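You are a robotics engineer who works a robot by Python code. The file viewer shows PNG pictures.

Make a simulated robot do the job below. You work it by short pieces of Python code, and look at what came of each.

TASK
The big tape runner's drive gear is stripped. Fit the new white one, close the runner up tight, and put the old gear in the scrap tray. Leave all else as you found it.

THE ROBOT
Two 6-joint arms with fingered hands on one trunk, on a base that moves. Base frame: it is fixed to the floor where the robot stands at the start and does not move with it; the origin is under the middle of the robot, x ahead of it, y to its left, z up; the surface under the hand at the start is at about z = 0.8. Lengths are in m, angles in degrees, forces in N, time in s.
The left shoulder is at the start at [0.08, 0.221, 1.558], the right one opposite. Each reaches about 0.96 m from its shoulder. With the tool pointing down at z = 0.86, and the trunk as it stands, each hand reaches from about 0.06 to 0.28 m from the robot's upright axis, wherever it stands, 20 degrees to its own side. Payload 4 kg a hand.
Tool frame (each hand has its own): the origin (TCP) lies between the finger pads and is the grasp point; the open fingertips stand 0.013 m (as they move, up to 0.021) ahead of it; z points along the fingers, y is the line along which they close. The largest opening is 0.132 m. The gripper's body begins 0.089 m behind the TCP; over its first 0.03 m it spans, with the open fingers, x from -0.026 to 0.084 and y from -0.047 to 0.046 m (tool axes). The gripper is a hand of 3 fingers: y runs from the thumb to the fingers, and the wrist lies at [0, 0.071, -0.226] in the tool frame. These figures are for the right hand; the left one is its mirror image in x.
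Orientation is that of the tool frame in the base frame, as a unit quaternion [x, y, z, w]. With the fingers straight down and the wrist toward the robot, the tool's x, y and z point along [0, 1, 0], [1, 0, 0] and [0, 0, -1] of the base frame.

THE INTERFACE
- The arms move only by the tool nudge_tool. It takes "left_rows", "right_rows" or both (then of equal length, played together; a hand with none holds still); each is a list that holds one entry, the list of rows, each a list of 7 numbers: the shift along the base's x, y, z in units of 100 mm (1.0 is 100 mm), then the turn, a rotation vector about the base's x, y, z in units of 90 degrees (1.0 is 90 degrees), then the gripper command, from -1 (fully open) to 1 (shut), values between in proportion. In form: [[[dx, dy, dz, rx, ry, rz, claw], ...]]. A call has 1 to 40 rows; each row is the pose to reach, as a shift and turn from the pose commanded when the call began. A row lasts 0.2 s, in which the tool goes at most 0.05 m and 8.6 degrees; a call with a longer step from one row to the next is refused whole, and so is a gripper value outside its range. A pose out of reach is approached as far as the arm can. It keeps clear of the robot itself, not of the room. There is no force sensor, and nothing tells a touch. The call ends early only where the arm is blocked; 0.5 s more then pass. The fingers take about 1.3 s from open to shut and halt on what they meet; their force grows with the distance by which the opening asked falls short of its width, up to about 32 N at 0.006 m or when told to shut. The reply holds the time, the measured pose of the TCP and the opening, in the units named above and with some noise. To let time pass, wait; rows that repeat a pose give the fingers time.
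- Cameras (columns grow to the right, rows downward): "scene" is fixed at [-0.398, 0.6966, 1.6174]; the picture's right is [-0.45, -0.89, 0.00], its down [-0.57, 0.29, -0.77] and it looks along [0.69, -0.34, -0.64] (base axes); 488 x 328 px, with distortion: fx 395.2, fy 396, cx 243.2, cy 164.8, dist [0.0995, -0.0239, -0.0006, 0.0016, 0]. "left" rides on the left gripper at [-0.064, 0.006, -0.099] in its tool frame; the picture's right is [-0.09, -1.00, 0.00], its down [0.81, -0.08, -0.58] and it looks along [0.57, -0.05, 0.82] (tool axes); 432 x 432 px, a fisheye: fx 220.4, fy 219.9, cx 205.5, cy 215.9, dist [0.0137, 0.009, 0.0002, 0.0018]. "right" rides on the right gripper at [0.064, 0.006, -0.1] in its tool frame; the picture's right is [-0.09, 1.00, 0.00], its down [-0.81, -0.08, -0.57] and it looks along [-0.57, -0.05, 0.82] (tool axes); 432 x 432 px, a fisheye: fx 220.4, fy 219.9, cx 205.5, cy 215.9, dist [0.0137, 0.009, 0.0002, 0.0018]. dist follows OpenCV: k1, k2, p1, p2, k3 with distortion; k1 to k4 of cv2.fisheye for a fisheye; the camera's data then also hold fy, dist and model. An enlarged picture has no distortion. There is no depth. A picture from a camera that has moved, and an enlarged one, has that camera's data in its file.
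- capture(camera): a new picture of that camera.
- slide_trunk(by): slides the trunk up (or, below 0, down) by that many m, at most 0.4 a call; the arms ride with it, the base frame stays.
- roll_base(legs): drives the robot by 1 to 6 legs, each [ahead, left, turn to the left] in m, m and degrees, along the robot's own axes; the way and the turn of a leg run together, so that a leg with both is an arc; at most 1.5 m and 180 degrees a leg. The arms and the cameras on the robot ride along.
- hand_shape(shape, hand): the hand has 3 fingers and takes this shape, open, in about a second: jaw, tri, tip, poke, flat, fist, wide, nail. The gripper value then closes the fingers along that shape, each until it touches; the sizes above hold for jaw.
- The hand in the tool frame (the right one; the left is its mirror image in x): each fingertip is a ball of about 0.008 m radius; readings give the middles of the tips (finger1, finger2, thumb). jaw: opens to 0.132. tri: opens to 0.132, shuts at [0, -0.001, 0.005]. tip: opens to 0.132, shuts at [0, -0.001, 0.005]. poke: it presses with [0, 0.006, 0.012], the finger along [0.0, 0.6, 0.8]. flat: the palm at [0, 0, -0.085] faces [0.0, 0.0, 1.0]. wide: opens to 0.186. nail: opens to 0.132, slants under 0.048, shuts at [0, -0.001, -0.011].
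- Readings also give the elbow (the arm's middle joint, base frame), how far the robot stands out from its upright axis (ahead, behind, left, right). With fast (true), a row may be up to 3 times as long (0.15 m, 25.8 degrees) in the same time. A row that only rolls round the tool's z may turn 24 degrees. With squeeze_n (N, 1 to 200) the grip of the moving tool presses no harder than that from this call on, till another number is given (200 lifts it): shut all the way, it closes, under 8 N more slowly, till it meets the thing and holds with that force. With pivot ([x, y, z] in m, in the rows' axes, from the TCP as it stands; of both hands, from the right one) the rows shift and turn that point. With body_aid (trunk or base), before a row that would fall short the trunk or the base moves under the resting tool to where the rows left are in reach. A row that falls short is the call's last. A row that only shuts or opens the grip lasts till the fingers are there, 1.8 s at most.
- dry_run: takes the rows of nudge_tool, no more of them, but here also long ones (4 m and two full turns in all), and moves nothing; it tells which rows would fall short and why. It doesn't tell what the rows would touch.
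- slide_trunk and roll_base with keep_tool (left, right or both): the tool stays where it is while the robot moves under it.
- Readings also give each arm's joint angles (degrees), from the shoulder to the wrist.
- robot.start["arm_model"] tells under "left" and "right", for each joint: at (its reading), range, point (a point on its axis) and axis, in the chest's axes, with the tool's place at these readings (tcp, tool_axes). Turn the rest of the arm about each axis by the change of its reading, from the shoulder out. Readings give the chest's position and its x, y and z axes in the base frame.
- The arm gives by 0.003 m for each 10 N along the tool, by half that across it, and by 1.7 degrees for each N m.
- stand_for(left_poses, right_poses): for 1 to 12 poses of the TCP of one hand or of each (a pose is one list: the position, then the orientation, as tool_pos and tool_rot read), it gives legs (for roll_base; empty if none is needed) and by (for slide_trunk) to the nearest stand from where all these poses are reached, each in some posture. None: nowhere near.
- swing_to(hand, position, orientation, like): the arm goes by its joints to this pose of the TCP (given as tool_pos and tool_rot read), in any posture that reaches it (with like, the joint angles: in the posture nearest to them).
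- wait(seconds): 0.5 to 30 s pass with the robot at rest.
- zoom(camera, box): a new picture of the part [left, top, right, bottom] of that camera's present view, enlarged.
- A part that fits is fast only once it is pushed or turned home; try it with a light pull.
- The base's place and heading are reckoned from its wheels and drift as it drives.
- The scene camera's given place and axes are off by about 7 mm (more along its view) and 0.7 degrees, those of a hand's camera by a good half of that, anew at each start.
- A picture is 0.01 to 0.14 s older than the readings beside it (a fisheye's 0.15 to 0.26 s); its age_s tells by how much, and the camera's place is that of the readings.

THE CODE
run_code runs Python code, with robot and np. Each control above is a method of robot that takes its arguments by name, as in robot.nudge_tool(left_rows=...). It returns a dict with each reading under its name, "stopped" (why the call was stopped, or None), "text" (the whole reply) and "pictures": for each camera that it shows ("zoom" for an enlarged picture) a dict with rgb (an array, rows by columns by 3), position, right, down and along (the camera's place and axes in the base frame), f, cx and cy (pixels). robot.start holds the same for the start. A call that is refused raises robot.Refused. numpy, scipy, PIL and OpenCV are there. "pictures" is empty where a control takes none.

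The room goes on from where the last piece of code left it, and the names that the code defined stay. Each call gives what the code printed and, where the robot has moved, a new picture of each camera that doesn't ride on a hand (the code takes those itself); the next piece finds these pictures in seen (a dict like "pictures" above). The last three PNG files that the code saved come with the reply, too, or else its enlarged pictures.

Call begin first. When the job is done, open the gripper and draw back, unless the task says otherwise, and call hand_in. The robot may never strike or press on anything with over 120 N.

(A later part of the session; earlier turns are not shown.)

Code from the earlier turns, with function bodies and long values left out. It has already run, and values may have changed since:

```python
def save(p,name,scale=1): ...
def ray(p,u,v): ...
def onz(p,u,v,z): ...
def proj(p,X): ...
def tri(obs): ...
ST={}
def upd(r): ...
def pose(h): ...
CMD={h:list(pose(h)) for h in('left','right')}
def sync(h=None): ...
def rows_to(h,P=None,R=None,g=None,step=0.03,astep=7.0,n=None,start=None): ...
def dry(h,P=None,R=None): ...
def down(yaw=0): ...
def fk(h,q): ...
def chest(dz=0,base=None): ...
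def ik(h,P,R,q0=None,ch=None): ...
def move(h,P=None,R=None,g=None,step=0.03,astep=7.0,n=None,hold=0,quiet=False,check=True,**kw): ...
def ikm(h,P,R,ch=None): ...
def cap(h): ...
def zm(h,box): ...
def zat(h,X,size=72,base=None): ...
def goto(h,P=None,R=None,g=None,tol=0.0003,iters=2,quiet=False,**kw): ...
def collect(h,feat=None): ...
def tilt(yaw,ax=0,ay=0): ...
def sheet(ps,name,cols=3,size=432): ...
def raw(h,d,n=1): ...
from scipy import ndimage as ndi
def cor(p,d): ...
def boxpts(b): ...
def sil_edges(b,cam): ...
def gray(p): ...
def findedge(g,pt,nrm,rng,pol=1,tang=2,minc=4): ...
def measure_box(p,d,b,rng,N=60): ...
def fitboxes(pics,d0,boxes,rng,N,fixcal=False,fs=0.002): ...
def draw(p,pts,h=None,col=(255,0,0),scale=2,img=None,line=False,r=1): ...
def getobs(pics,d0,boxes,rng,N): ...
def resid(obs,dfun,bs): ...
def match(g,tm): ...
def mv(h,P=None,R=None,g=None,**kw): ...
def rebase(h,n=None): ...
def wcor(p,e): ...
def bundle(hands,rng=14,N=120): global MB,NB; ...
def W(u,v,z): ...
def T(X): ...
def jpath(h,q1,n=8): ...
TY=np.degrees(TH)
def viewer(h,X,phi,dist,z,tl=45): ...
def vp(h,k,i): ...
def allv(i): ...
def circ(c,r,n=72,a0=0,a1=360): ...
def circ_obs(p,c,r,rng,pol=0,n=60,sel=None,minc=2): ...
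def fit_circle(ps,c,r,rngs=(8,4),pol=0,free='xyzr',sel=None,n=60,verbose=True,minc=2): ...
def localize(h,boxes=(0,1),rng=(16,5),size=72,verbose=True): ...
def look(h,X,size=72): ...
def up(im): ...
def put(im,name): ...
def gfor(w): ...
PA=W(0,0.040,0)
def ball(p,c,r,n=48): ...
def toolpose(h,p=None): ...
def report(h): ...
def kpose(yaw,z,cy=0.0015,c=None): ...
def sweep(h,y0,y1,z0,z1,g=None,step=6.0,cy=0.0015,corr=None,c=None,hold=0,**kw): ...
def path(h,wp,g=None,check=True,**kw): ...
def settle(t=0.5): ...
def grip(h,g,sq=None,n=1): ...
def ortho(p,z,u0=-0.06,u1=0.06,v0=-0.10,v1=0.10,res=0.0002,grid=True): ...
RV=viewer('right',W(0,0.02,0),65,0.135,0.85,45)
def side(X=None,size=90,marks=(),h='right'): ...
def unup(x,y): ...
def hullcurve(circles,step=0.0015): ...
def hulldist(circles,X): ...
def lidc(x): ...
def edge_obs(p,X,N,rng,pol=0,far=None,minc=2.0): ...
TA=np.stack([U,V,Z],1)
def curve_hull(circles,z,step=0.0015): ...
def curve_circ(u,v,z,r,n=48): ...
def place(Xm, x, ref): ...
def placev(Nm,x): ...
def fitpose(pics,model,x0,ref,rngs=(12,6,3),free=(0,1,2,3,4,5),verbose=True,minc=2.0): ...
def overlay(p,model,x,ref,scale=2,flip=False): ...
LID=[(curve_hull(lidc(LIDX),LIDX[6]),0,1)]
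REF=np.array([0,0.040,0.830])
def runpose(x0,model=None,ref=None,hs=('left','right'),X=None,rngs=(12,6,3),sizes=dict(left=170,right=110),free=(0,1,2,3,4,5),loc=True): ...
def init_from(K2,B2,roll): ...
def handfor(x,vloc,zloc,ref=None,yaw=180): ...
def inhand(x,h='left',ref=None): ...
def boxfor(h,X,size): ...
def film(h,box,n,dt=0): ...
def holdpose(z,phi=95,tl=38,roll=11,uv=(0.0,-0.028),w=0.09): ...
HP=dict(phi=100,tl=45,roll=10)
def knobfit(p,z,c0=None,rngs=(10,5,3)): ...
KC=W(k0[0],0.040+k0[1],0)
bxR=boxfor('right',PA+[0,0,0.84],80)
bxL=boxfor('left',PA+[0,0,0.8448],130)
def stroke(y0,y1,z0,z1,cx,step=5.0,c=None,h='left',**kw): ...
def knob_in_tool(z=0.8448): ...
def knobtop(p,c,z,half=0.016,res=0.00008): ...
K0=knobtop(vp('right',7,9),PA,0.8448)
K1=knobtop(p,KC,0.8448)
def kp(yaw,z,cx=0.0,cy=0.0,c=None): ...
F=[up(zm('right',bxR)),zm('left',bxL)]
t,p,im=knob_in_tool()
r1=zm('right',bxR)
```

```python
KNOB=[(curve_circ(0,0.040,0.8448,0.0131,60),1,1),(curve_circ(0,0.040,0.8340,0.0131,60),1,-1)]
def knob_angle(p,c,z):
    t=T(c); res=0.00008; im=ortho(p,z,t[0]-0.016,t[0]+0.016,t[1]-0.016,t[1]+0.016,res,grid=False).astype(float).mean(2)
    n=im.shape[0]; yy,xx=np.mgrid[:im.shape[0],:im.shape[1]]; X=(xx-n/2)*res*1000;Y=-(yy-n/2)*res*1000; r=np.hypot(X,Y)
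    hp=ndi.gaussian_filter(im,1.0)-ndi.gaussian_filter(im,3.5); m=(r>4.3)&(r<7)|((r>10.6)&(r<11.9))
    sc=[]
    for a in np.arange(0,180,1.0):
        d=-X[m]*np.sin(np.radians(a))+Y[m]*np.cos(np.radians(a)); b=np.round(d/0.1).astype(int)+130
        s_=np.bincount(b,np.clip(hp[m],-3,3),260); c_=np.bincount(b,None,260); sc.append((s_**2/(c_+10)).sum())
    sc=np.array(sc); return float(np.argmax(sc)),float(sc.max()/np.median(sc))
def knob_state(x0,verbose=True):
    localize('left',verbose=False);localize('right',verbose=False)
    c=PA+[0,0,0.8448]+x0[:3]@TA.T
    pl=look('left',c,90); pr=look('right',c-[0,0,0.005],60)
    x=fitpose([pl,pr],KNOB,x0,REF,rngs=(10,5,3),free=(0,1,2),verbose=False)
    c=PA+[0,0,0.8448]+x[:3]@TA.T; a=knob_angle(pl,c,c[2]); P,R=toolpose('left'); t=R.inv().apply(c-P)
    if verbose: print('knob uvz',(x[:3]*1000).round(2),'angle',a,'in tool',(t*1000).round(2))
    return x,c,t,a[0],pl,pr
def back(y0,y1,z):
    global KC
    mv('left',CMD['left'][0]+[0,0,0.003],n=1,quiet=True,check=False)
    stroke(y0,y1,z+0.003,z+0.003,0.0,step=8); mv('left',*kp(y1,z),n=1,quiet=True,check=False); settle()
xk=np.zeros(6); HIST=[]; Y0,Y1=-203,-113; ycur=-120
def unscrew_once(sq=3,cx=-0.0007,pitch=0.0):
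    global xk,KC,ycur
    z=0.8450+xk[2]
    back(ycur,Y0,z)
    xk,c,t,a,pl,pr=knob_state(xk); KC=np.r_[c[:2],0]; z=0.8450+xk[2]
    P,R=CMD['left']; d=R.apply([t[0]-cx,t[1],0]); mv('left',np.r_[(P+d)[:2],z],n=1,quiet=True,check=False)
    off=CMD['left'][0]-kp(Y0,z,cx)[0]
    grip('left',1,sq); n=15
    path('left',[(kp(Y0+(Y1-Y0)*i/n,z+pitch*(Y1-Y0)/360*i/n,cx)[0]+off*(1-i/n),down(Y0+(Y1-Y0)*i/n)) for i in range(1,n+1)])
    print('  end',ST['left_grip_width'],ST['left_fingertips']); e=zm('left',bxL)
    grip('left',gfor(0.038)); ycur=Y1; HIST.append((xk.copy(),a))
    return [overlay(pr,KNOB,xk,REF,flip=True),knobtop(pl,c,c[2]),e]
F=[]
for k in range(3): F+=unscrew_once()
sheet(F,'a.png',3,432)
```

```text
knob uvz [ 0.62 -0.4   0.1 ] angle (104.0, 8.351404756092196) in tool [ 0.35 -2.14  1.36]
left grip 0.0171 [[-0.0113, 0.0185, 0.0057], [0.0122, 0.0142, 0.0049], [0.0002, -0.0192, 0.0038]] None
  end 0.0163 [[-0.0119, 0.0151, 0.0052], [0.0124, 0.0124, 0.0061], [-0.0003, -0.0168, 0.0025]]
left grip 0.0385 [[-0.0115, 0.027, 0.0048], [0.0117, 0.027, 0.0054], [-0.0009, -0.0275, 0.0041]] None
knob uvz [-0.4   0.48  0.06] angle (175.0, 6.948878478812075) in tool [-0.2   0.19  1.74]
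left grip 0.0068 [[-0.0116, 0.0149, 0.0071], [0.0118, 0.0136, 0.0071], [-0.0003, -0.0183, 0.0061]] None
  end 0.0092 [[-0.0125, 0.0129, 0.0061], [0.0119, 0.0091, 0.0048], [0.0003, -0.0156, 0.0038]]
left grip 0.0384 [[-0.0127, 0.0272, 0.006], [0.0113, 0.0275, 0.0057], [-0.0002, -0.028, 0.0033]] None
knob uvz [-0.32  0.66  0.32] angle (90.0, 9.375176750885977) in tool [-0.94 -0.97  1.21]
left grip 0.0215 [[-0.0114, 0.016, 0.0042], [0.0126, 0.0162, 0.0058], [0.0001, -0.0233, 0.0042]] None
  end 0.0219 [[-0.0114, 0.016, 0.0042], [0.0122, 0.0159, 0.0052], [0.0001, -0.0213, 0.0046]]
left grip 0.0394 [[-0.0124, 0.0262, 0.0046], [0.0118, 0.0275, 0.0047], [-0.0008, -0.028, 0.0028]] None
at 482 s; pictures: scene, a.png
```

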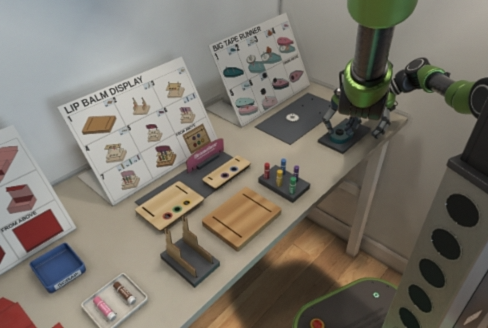

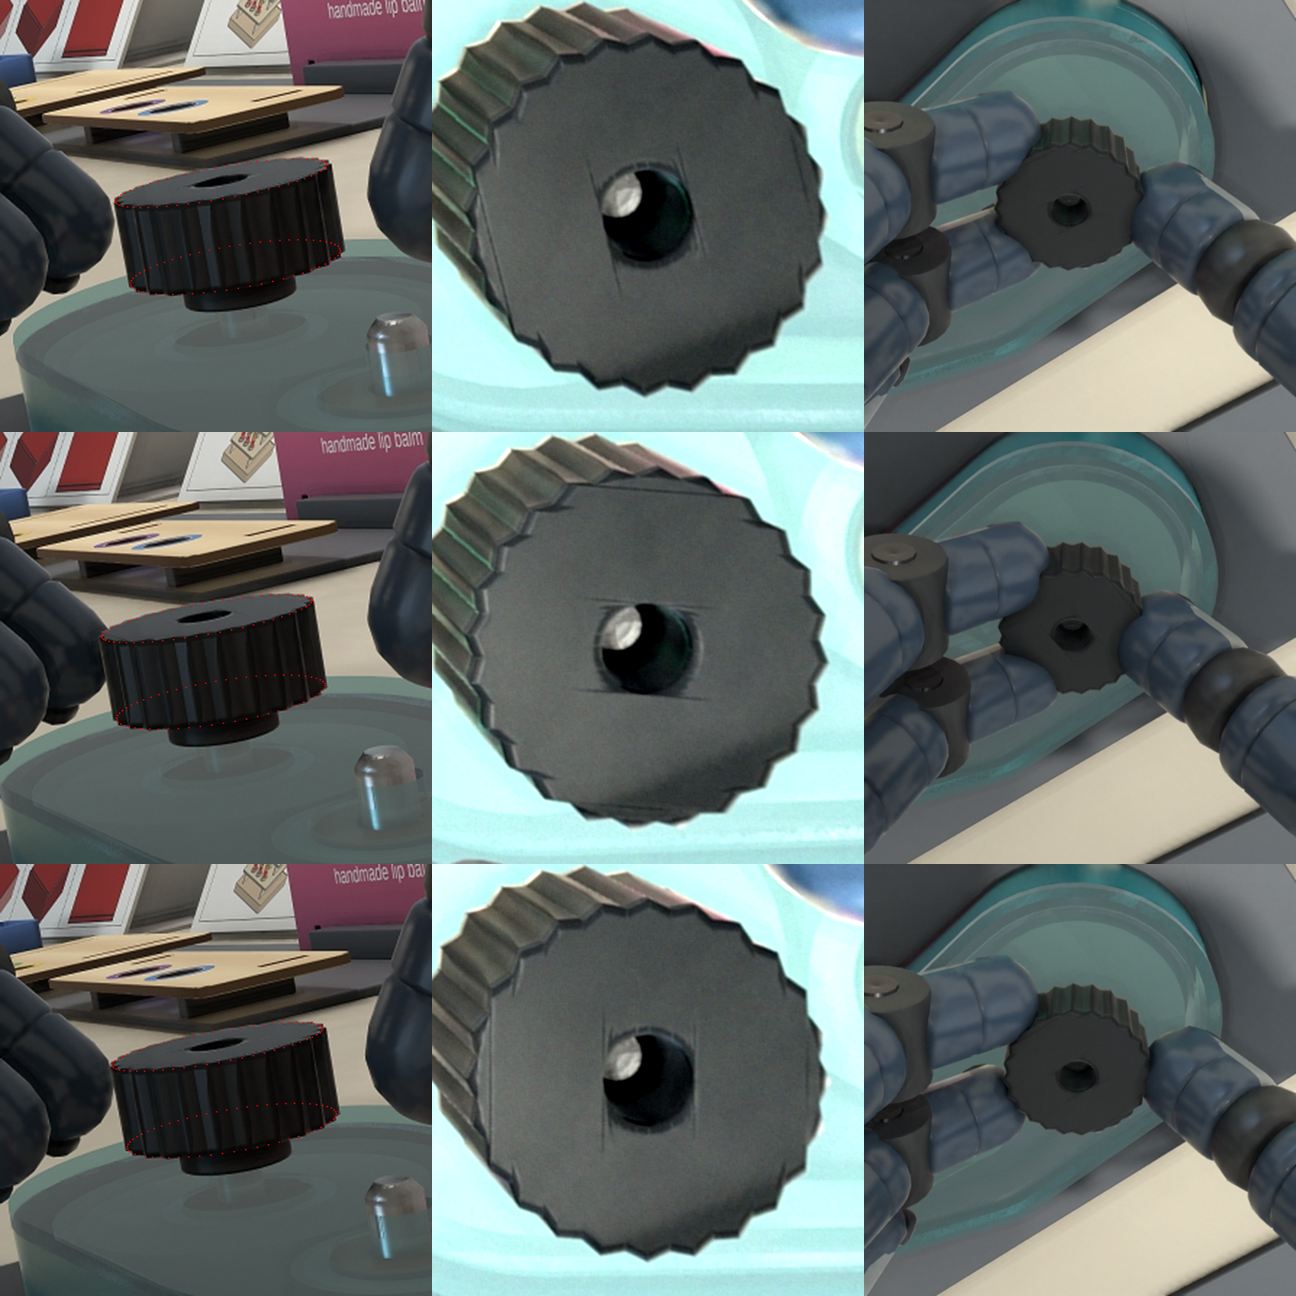

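```python
F=[]
for k in range(5): F+=unscrew_once()
sheet(F,'a.png',3,300)
```

```text
knob uvz [0.04 1.08 0.46] angle (175.0, 7.748421743971748) in tool [ 0.54 -1.26  0.42]
left grip 0.0213 [[-0.0114, 0.0162, 0.0048], [0.012, 0.0178, 0.0045], [0.0008, -0.0197, 0.0041]] None
  end 0.0217 [[-0.0114, 0.0162, 0.0048], [0.012, 0.0178, 0.0045], [0.0, -0.0203, 0.0028]]
left grip 0.0382 [[-0.0117, 0.0263, 0.0054], [0.0118, 0.0267, 0.0049], [0.0003, -0.0283, 0.0034]] None
knob uvz [-0.07  1.09  0.76] angle (81.0, 6.256390474749764) in tool [ 0.59 -0.16  1.26]
left grip 0.0219 [[-0.012, 0.0158, 0.0052], [0.0111, 0.0178, 0.0047], [-0.0004, -0.0201, 0.0043]] None
  end 0.0211 [[-0.012, 0.0158, 0.0052], [0.0111, 0.0178, 0.0047], [-0.0004, -0.0201, 0.0043]]
left grip 0.038 [[-0.0123, 0.0266, 0.0048], [0.0113, 0.0272, 0.0045], [-0.0004, -0.0298, 0.0046]] None
knob uvz [-0.15  0.99  0.94] angle (165.0, 8.033467408188638) in tool [ 0.44 -0.05  1.77]
left grip 0.0211 [[-0.0122, 0.0171, 0.0061], [0.0119, 0.0158, 0.0046], [-0.0002, -0.0224, 0.0041]] None
  end 0.0202 [[-0.0118, 0.0165, 0.0057], [0.0119, 0.0158, 0.0046], [-0.0001, -0.0212, 0.0035]]
left grip 0.0394 [[-0.012, 0.0269, 0.005], [0.0116, 0.027, 0.0057], [-0.0007, -0.0277, 0.0041]] None
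knob uvz [0.08 1.06 1.18] angle (62.0, 6.174854838196468) in tool [ 0.5  -0.53  1.54]
left grip 0.02 [[-0.012, 0.0166, 0.0046], [0.0114, 0.0154, 0.0061], [0.0001, -0.0196, 0.0034]] None
  end 0.0207 [[-0.012, 0.0166, 0.0046], [0.0114, 0.0154, 0.0061], [0.0001, -0.0196, 0.0034]]
left grip 0.0387 [[-0.0122, 0.027, 0.0046], [0.0115, 0.0267, 0.0053], [-0.0002, -0.0278, 0.0038]] None
knob uvz [0.06 0.99 1.37] angle (149.0, 8.850718099920076) in tool [ 0.83 -0.35  1.6 ]
left grip 0.0201 [[-0.0124, 0.0172, 0.0045], [0.011, 0.017, 0.0052], [0.0, -0.0197, 0.0044]] None
  end 0.0203 [[-0.0124, 0.0172, 0.0045], [0.011, 0.017, 0.0052], [0.0, -0.0197, 0.0044]]
left grip 0.0371 [[-0.0118, 0.0265, 0.0047], [0.0122, 0.0267, 0.0055], [0.0002, -0.0276, 0.0036]] None
at 540 s; pictures: scene, a.png
```

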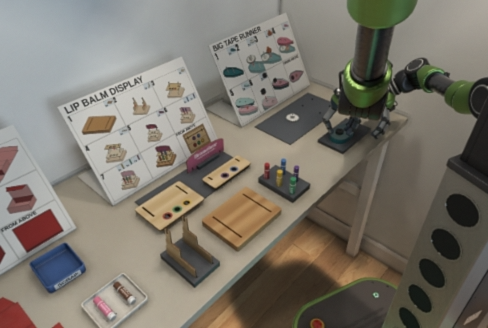

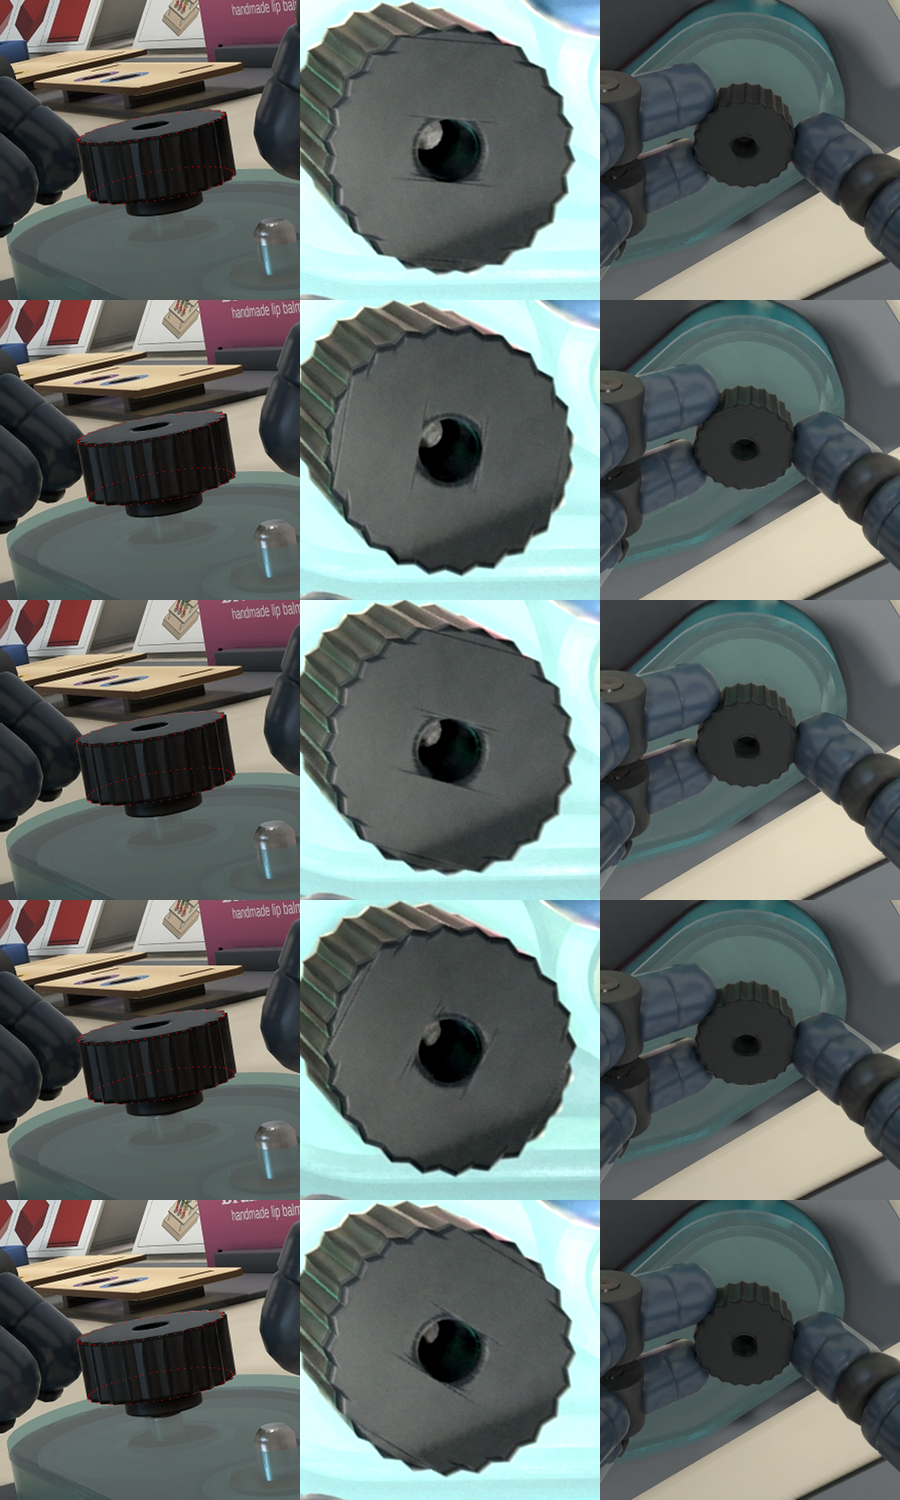

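```python
import io,contextlib
def total():
    a=[h[1] for h in HIST]; t=[a[0]]
    for p_,q_ in zip(a[:-1],a[1:]): t.append(t[-1]+((q_-p_+20)%180-20))
    return np.array(t)
def batch(n):
    F=[]
    for k in range(n):
        buf=io.StringIO()
        with contextlib.redirect_stdout(buf): f=unscrew_once(pitch=0.001)
        ls=buf.getvalue().split('\n'); print(total()[-1],ls[0],'|',[l[:14] for l in ls if 'end' in l],[l for l in ls if 'STOP' in l])
        F+=f[:1]
        if len(HIST)>3 and HIST[-1][0][2]-HIST[-3][0][2]<0.00015: print('no more rise'); break
    return F
F=batch(8);sheet(F,'a.png',4,330)
```

```text
775.0 knob uvz [0.05 1.04 1.62] angle (55.0, 4.85877391825265) in tool [ 0.22 -0.11  1.46] | ['  end 0.0187 ['] []
863.0 knob uvz [-0.08  1.11  1.88] angle (143.0, 9.182304630741056) in tool [ 1.38 -0.86  1.15] | ['  end 0.0174 ['] []
950.0 knob uvz [-0.13  0.95  2.12] angle (50.0, 5.331019683943788) in tool [ 0.63 -0.51  1.06] | ['  end 0.0191 ['] []
1036.0 knob uvz [-0.26  0.63  2.45] angle (136.0, 11.631193045737472) in tool [ 0.92 -0.09  1.08] | ['  end 0.0174 ['] []
1117.0 knob uvz [-0.19  0.82  2.61] angle (37.0, 7.176891203542941) in tool [-0.34  0.06  1.32] | ['  end 0.0187 ['] []
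1201.0 knob uvz [-0.23  0.96  2.83] angle (121.0, 8.482926064113114) in tool [ 0.42 -0.98  1.11] | ['  end 0.0186 ['] []
1288.0 knob uvz [-0.2   1.06  3.04] angle (28.0, 6.437912672267226) in tool [ 1.2  -0.79  0.95] | ['  end 0.0178 ['] []
1376.0 knob uvz [-0.28  0.86  3.33] angle (116.0, 8.05779471488484) in tool [ 0.91 -0.31  1.13] | ['  end 0.0193 ['] []
at 630 s; pictures: scene, a.png
```

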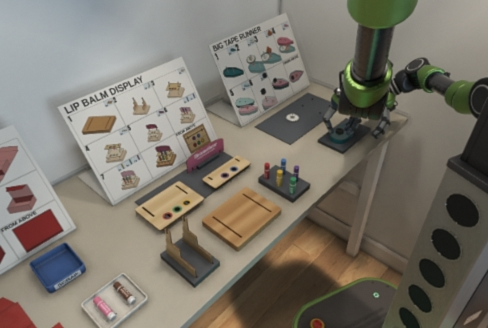

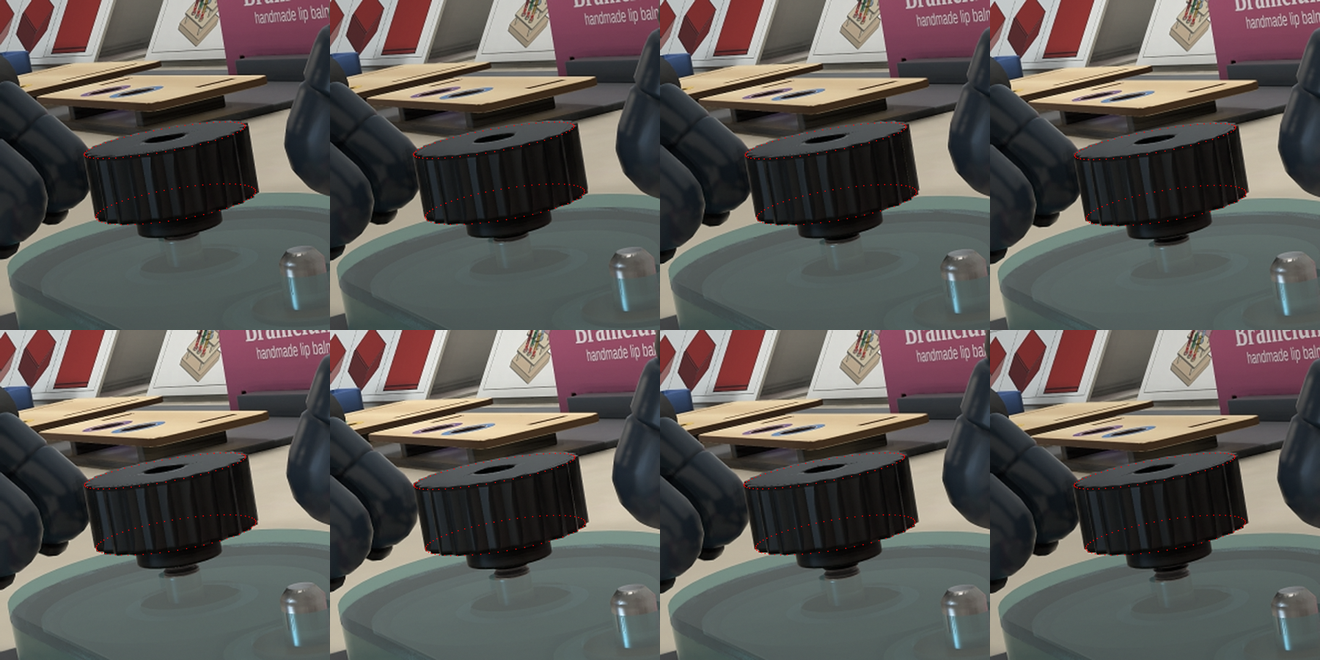

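```python
def batch(n):
    F=[]
    for k in range(n):
        buf=io.StringIO()
        with contextlib.redirect_stdout(buf): f=unscrew_once(pitch=0.001)
        ls=buf.getvalue().split('\n'); print(total()[-1],ls[0],'|',[l[:14] for l in ls if 'end' in l],[l for l in ls if 'STOP' in l])
        F+=f[:1]; dz=HIST[-1][0][2]-(total()[-1]/360*0.001-0.0005)
        if abs(dz)>0.0003: print('off the thread line by',dz); break
    return F
F=batch(5);sheet(F,'a.png',3,432)
```

```text
1463.0 knob uvz [-0.38  0.73  3.55] angle (23.0, 5.103372415777531) in tool [1.18 0.07 0.74] | ['  end 0.0186 ['] []
1550.0 knob uvz [-0.17  1.03  3.76] angle (110.0, 8.403388492022545) in tool [0.69 0.15 0.97] | ['  end 0.0201 ['] []
1644.0 knob uvz [0.35 1.18 3.96] angle (24.0, 7.005466570288776) in tool [ 0.86 -0.51  1.98] | ['  end 0.0193 ['] []
1739.0 knob uvz [0.11 0.94 3.93] angle (119.0, 8.609124627959053) in tool [ 1.94 -0.82  0.95] | ['  end 0.0182 ['] []
off the thread line by -0.00040126178472637934
at 676 s; pictures: scene, a.png
```

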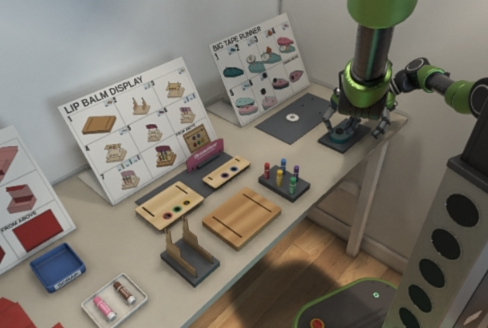

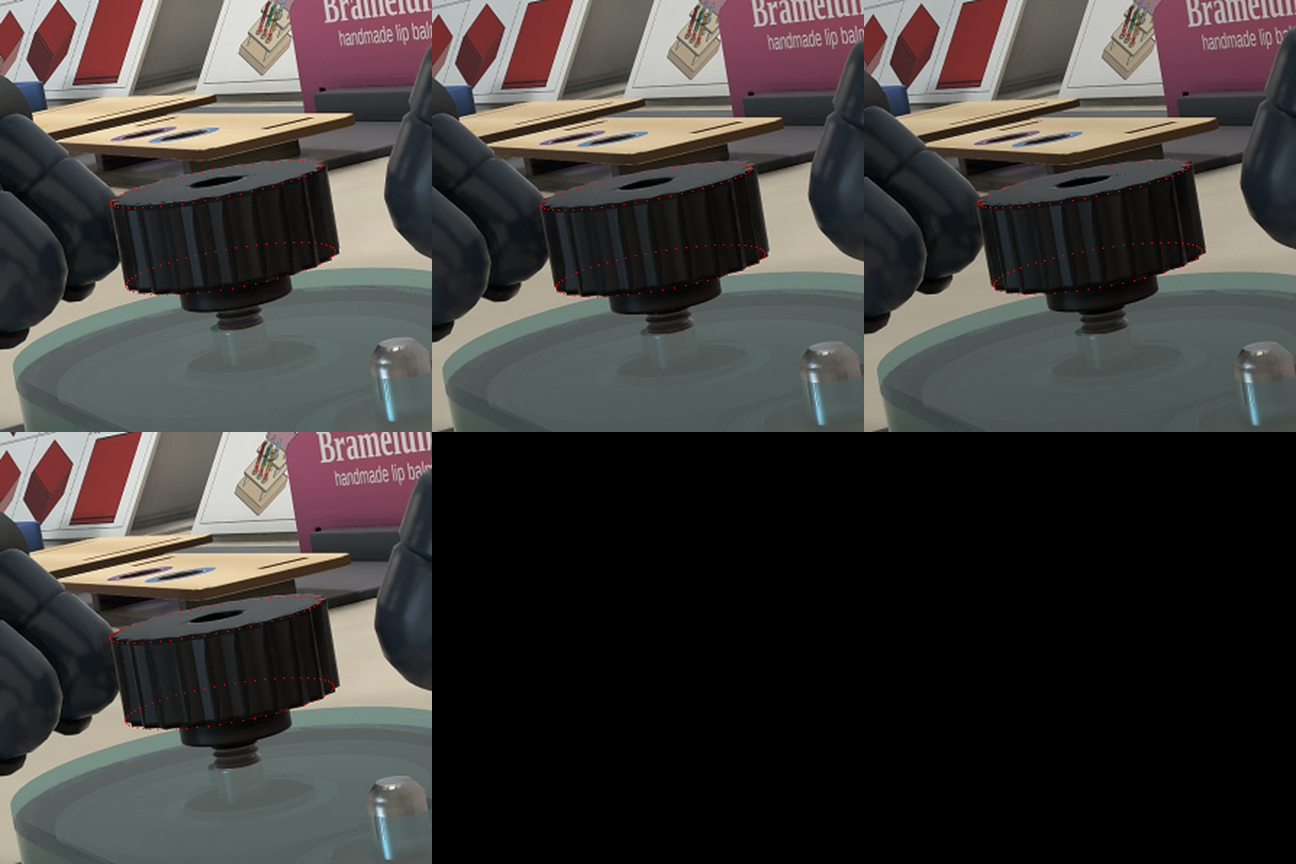

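```python
z=0.8450+xk[2]
back(ycur,-190,z);ycur=-190
xk,c,t,a,pl,pr=knob_state(xk); KC=np.r_[c[:2],0]
P,R=CMD['left']; d=R.apply([t[0],t[1]-0.0005,0]); mv('left',P+d,n=1,quiet=True,check=False)
grip('left',1,3);settle()
KPICK=[CMD['left'][0].copy(),CMD['left'][1]]
F=[up(zm('right',bxR)),zm('left',bxL)]
mv('left',CMD['left'][0]+[0,0,0.004],n=2);settle()
print(ST['left_fingertips']);F+=[up(zm('right',bxR)),zm('left',bxL)]
sheet(F,'a.png',2,600)
```

```text
knob uvz [0.37 1.42 3.95] angle (36.0, 6.604334836842861) in tool [0.94 0.17 1.6 ]
left grip 0.0203 [[-0.0123, 0.0165, 0.0053], [0.0123, 0.0179, 0.0057], [0.0003, -0.0188, 0.0037]] None
left at [ 0.447  -0.0863  0.8531] err mm [2.1 2.5 0.2] rot err [0.25 0.06 0.18] w 0.0206 t 683.0
[[-0.0123, 0.0165, 0.0053], [0.0108, 0.017, 0.0048], [-0.0001, -0.0192, 0.0032]]
at 683 s; pictures: scene, a.png
```

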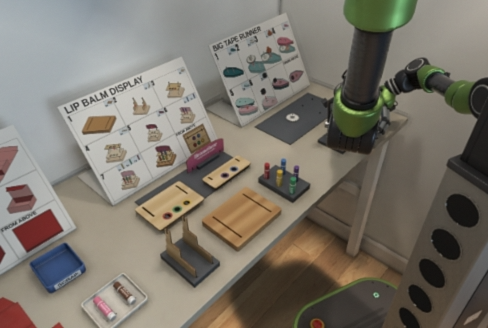

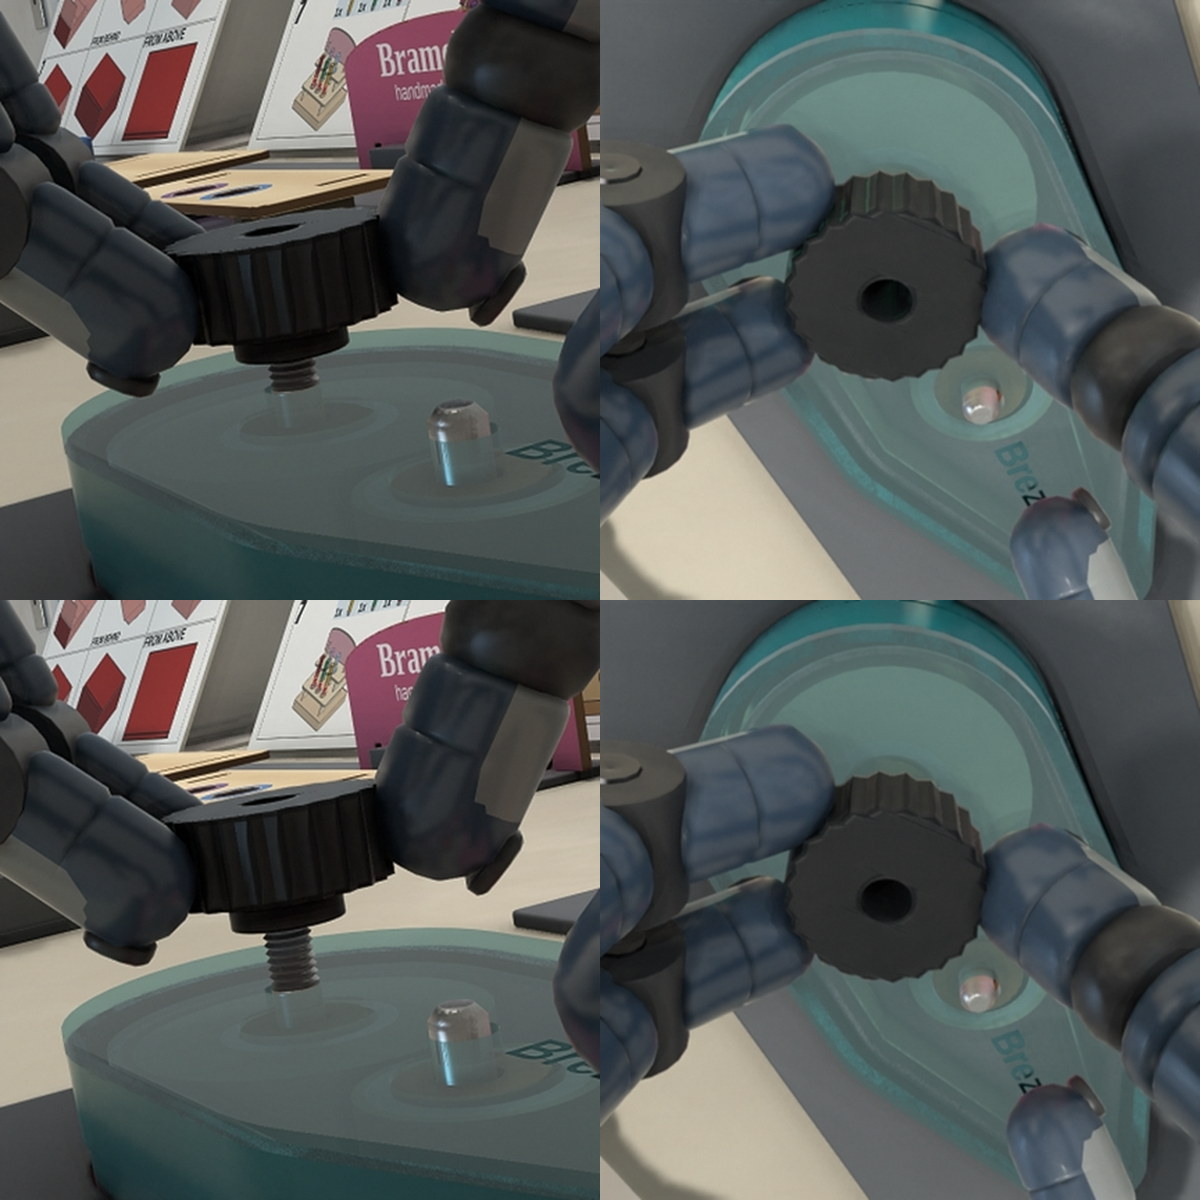

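```python
mv('left',CMD['left'][0]+[0,0,0.012],step=0.004,quiet=True)
F=[up(zm('right',bxR)),zm('left',bxL)]
mv('left',CMD['left'][0]+[0,0,0.015],step=0.008,quiet=True)
KPARK=W(0.14,0.13,0)
mv('left',KPARK+[0,0,0.87],down(-170),step=0.025,quiet=True)
mv('left',KPARK+[0,0,0.826],step=0.012,quiet=True);settle()
localize('left');report('left');print(ST['left_fingertips'])
F+=[zm('left',bxL),side(KPARK+[0,0,0.812],50)[1]]
sheet(F,'a.png',2,600)
```

```text
loc left edges 11 e [-0.31 -0.92  0.93  1.57 -0.31  1.24] med mrad 0.12
left seen uvz [139.68 130.51 828.36] seen-cmd mm (uvz) [-0.32  0.51  2.36] rot [ 0.31 -0.15  0.15]
[[-0.0123, 0.0165, 0.0053], [0.0108, 0.017, 0.0048], [0.0001, -0.0187, 0.0045]]
at 689 s; pictures: scene, a.png
```

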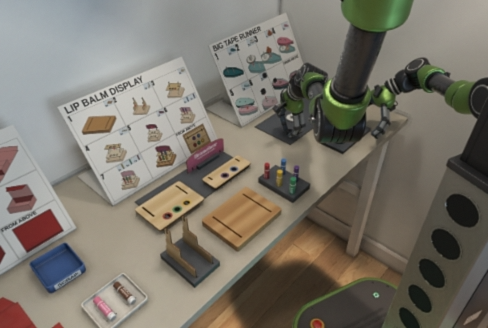

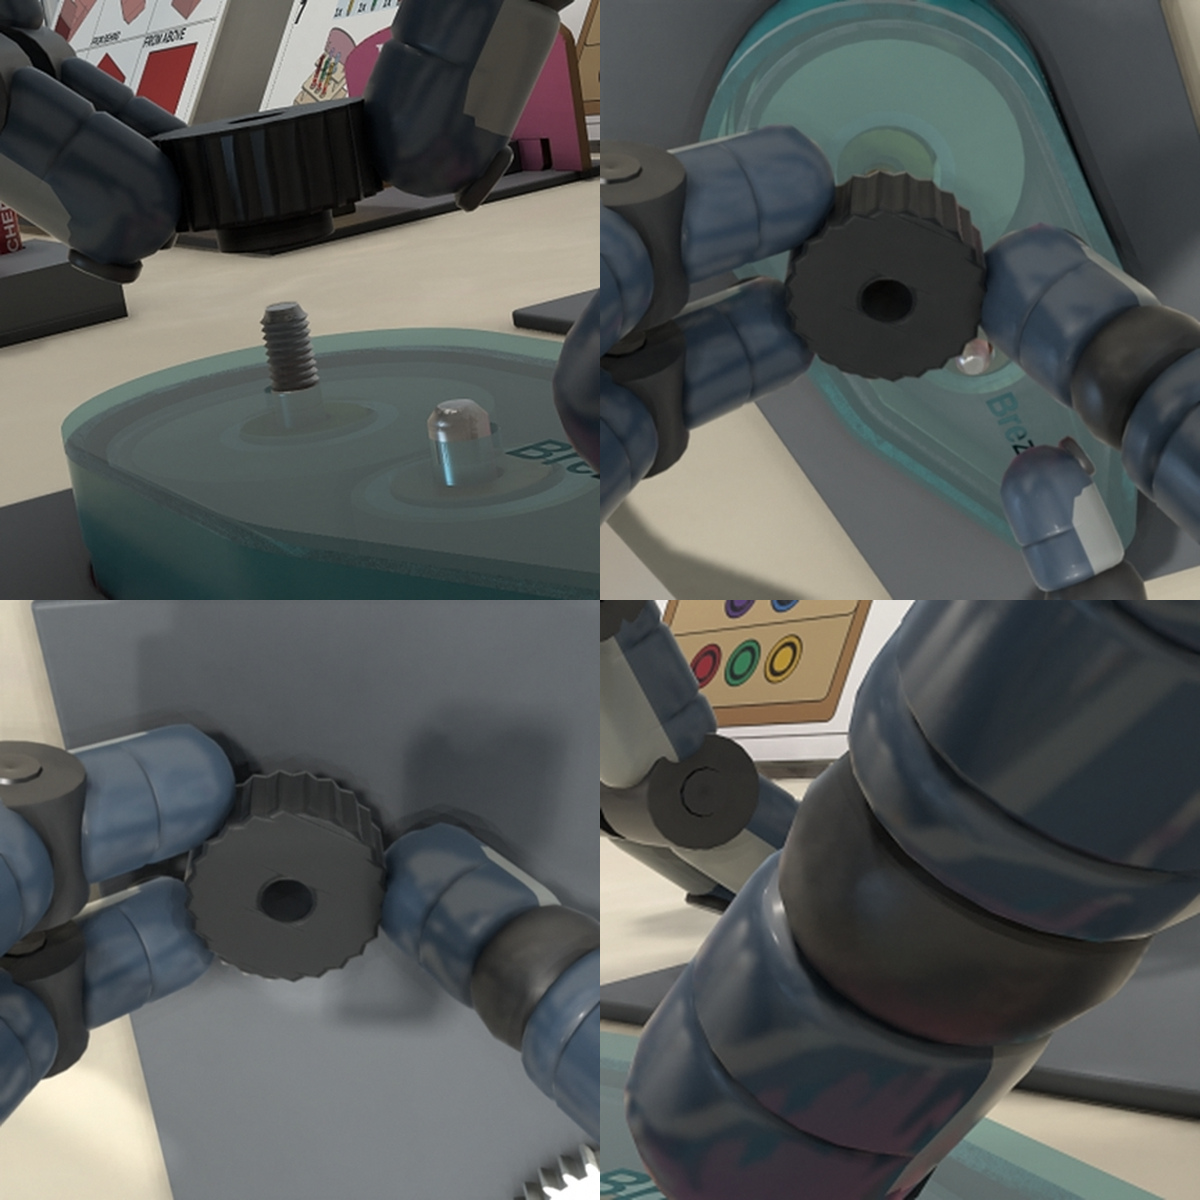

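```python
mv('left',KPARK+[0,0,0.8168],step=0.003,quiet=True);settle()
localize('left');report('left')
grip('left',gfor(0.04));settle()
mv('left',KPARK+[0,0,0.87],step=0.012,quiet=True)
mv('right',*holdpose(0.845,**HP),step=0.003,quiet=True)
mv('right',*holdpose(0.875,**HP),step=0.01,quiet=True)
mv('right',RV[0]+[0,0,0.02],RV[1],g=-1,step=0.015,quiet=True);mv('right',*RV);settle()
localize('left');localize('right')
pk=look('left',KPARK+[0,0,0.8176],80)
xkp=fitpose([pk],KNOB[:1],np.array([0.14,0.09,-0.0272,0,0,0]),REF,rngs=(20,10,4),free=(0,1))
sheet([overlay(pk,KNOB,xkp,REF),side(KPARK+[0,0,0.812],50)[1],side(W(0,0.01,0.825),115)[1]],'a.png',2,600)
```

```text
loc left edges 6 e [-0.19 -1.15  0.01 -1.25  1.26 -0.73] med mrad 0.09
left seen uvz [140.95 129.58 818.61] seen-cmd mm (uvz) [ 0.95 -0.42  1.81] rot [ 0.16 -0.11  0.13]
left grip 0.0418 [[-0.0116, 0.0284, 0.0049], [0.0125, 0.0314, 0.0053], [0.0003, -0.0288, 0.0044]] None
right at [ 0.3952 -0.233   0.8494] err mm [ 0.3 -3.2 -0.6] rot err [ 0.11 -0.15  0.11] w 0.132 t 699.1
loc left edges 15 e [-0.5  -1.84  0.16  1.49 -0.54  0.48] med mrad 0.13
loc right edges 24 e [-0.62  2.01  1.17 -2.22  0.09 -3.49] med mrad 0.13
pose shift mm [139.97  89.16 -27.2 ] rot deg [0. 0. 0.] n 23 med 0.12
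at 700 s; pictures: scene, a.png
```

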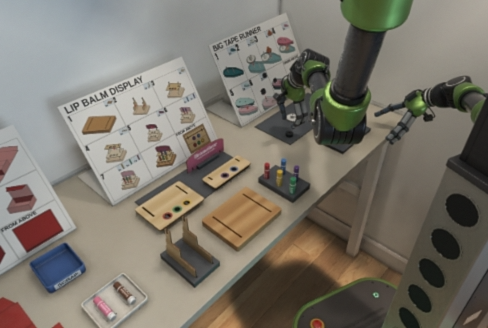

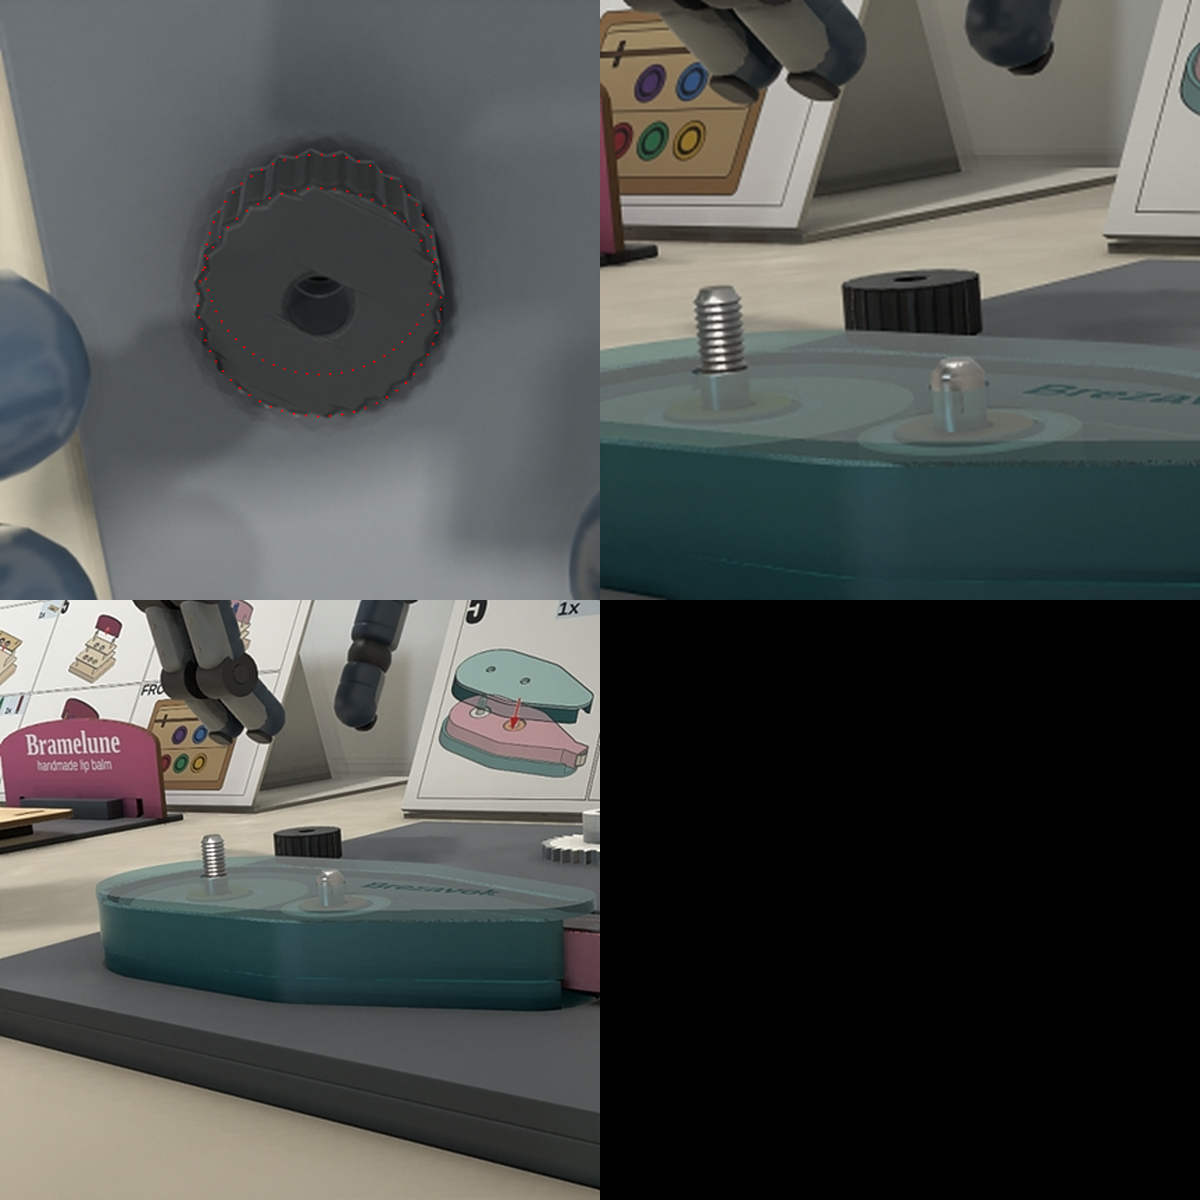

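```python
mv('left',W(0,0.02,0.885),down(TY+180),g=gfor(0.072),step=0.025,quiet=True);settle()
localize('left');report('left')
pl=look('left',W(0,0.005,0.83),170);pr=look('right',W(0,0.005,0.825),115)
xl=fitpose([pl],LID,np.zeros(6),REF,rngs=(8,4,3),free=(0,1,5));xl=fitpose([pl,pr],LID,xl,REF,rngs=(3,3))
PLID_closed=(pl,pr)
Pg,Rg=handfor(np.r_[xl[:2],0,0,0,xl[5]],0.018,0.8275)
mv('left',Pg+[0,0,0.015],Rg,step=0.015,quiet=True);mv('left',Pg,step=0.005,quiet=True);settle()
localize('left');report('left')
bxR=boxfor('right',W(0,0.01,0.835),125);bxL=boxfor('left',W(0,0.018,0.83),220)
grip('left',1,3);settle();print(ST['left_grip_width'],ST['left_fingertips'])
sheet([overlay(pl,LID,xl,REF),up(zm('right',bxR)),zm('left',bxL)],'a.png',2,640)
```

```text
loc left edges 14 e [ 0.42 -0.33  1.59  0.43 -0.16  0.7 ] med mrad 0.13
left seen uvz [ -0.34  19.59 884.53] seen-cmd mm (uvz) [-0.34 -0.41 -0.47] rot [ 0.35 -0.15 -0.04]
pose shift mm [-0.63  1.17  0.  ] rot deg [0.   0.   1.98] n 152 med 0.071
pose shift mm [-0.64  1.13 -0.13] rot deg [ 0.   -0.1   1.99] n 251 med 0.037
loc left edges 15 e [-1.57 -1.45 -0.03  0.83 -1.7   0.38] med mrad 0.08
left seen uvz [  0.4   18.76 828.2 ] seen-cmd mm (uvz) [ 0.27 -0.38  0.7 ] rot [-0.03 -0.13  0.04]
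left grip 0.0544 [[-0.0127, 0.0359, 0.0048], [0.0114, 0.0346, 0.0057], [0.001, -0.0361, 0.0039]] None
0.055 [[-0.0127, 0.0359, 0.0048], [0.0114, 0.0346, 0.0057], [0.001, -0.0361, 0.0039]]
at 707 s; pictures: scene, a.png
```

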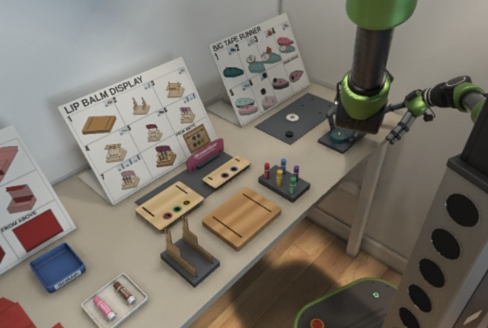

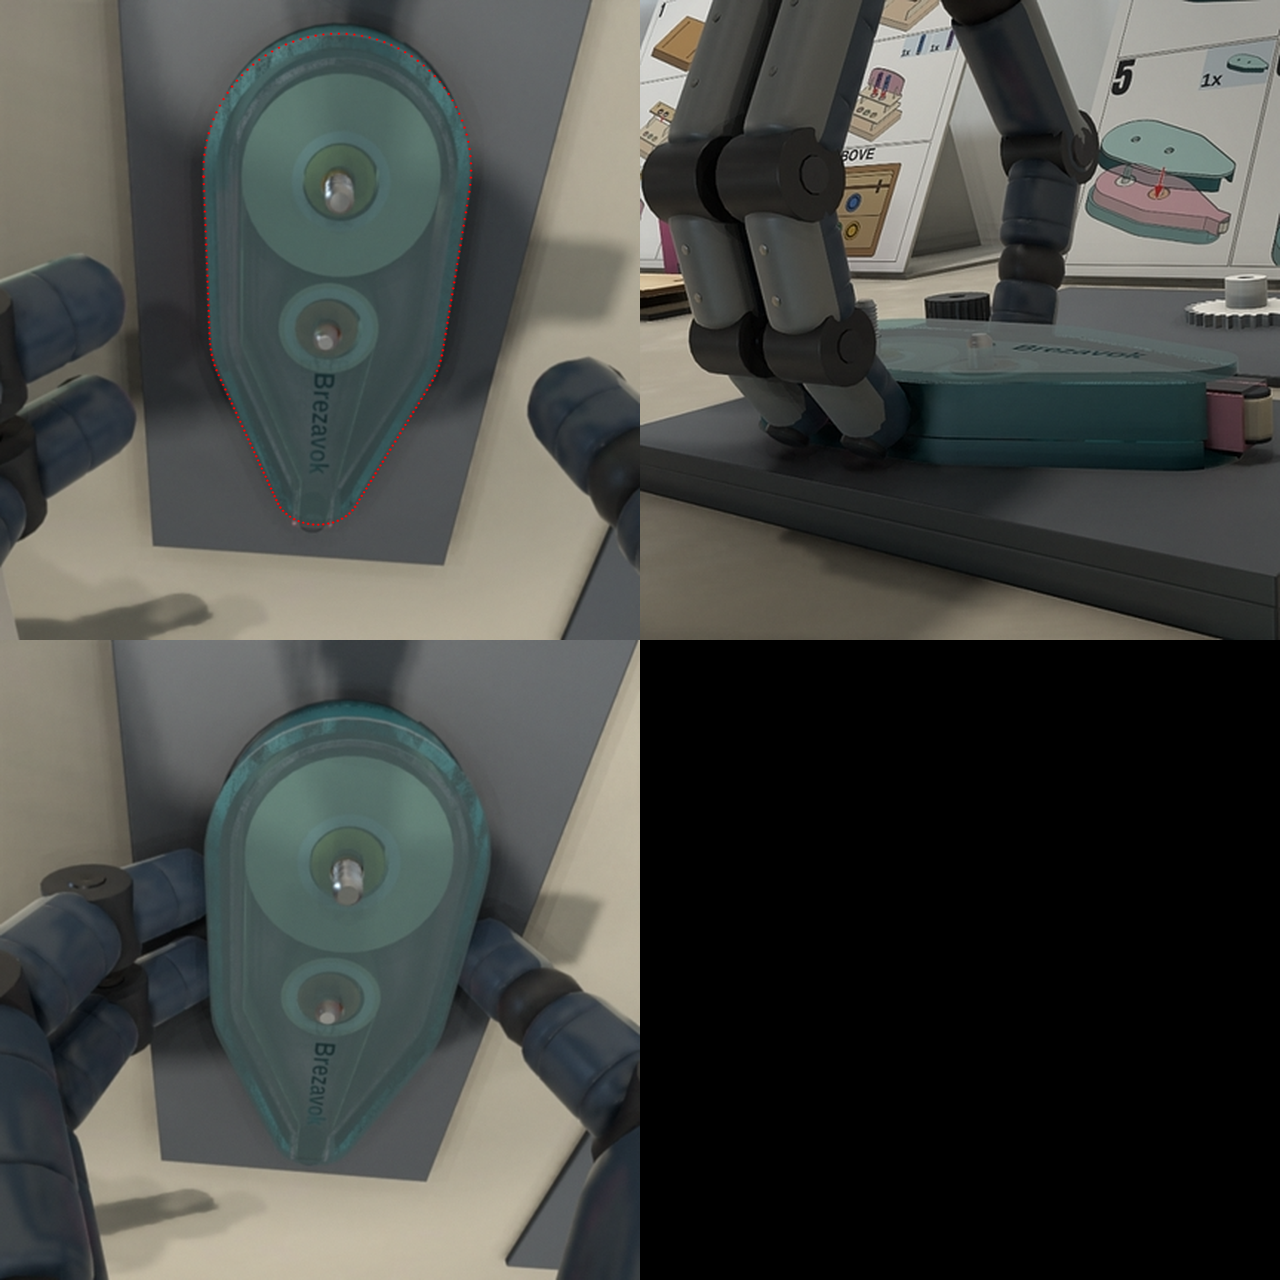

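```python
LIDPICK=[CMD['left'][0].copy(),CMD['left'][1]]
mv('left',CMD['left'][0]+[0,0,0.006],step=0.002);settle();print(ST['left_fingertips'])
sheet([up(zm('right',bxR)),zm('left',bxL)],'a.png',2,700)
```

```text
left at [ 0.4529 -0.1081  0.8333] err mm [ 0.5  0.1 -0.2] rot err [ 0.03 -0.16 -0.04] w 0.055 t 708.1
[[-0.0127, 0.0359, 0.0048], [0.0114, 0.0346, 0.0057], [0.001, -0.0361, 0.0039]]
at 709 s; pictures: scene, a.png
```

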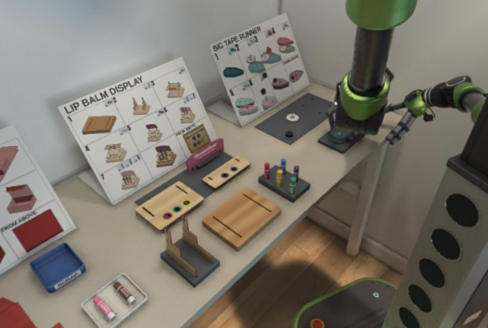

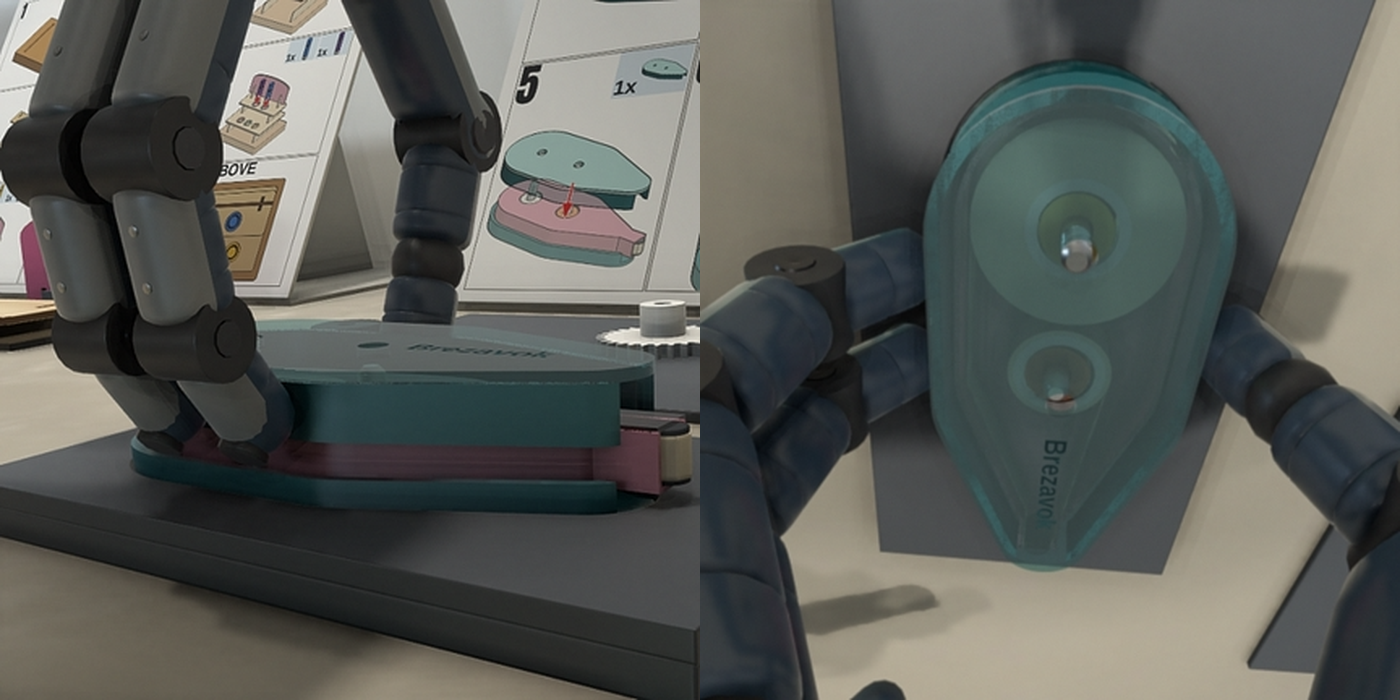

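```python
mv('left',CMD['left'][0]+[0,0,0.014],step=0.003,quiet=True)
mv('left',CMD['left'][0]+[0,0,0.020],step=0.006,quiet=True);settle()
F=[up(zm('right',bxR)),zm('left',bxL)]
LPARK=W(-0.045,0.185,0)
mv('left',LPARK+[0,0,0.868],down(TY+180),step=0.02,quiet=True)
mv('left',LPARK+[0,0,0.824],step=0.01,quiet=True);settle()
localize('left');report('left');print(ST['left_fingertips'])
F+=[cap('left'),side(LPARK+[0,0,0.812],70)[1]]
sheet(F,'a.png',2,640)
```

```text
loc left edges 6 e [-0.47 -0.93 -0.71 -0.29  0.11  0.21] med mrad 0.12
left seen uvz [-43.7  184.12 825.25] seen-cmd mm (uvz) [ 1.3  -0.88  1.25] rot [0.03 0.28 0.43]
[[-0.0127, 0.0359, 0.0048], [0.0114, 0.0346, 0.0057], [0.001, -0.0361, 0.0039]]
at 716 s; pictures: scene, a.png
```

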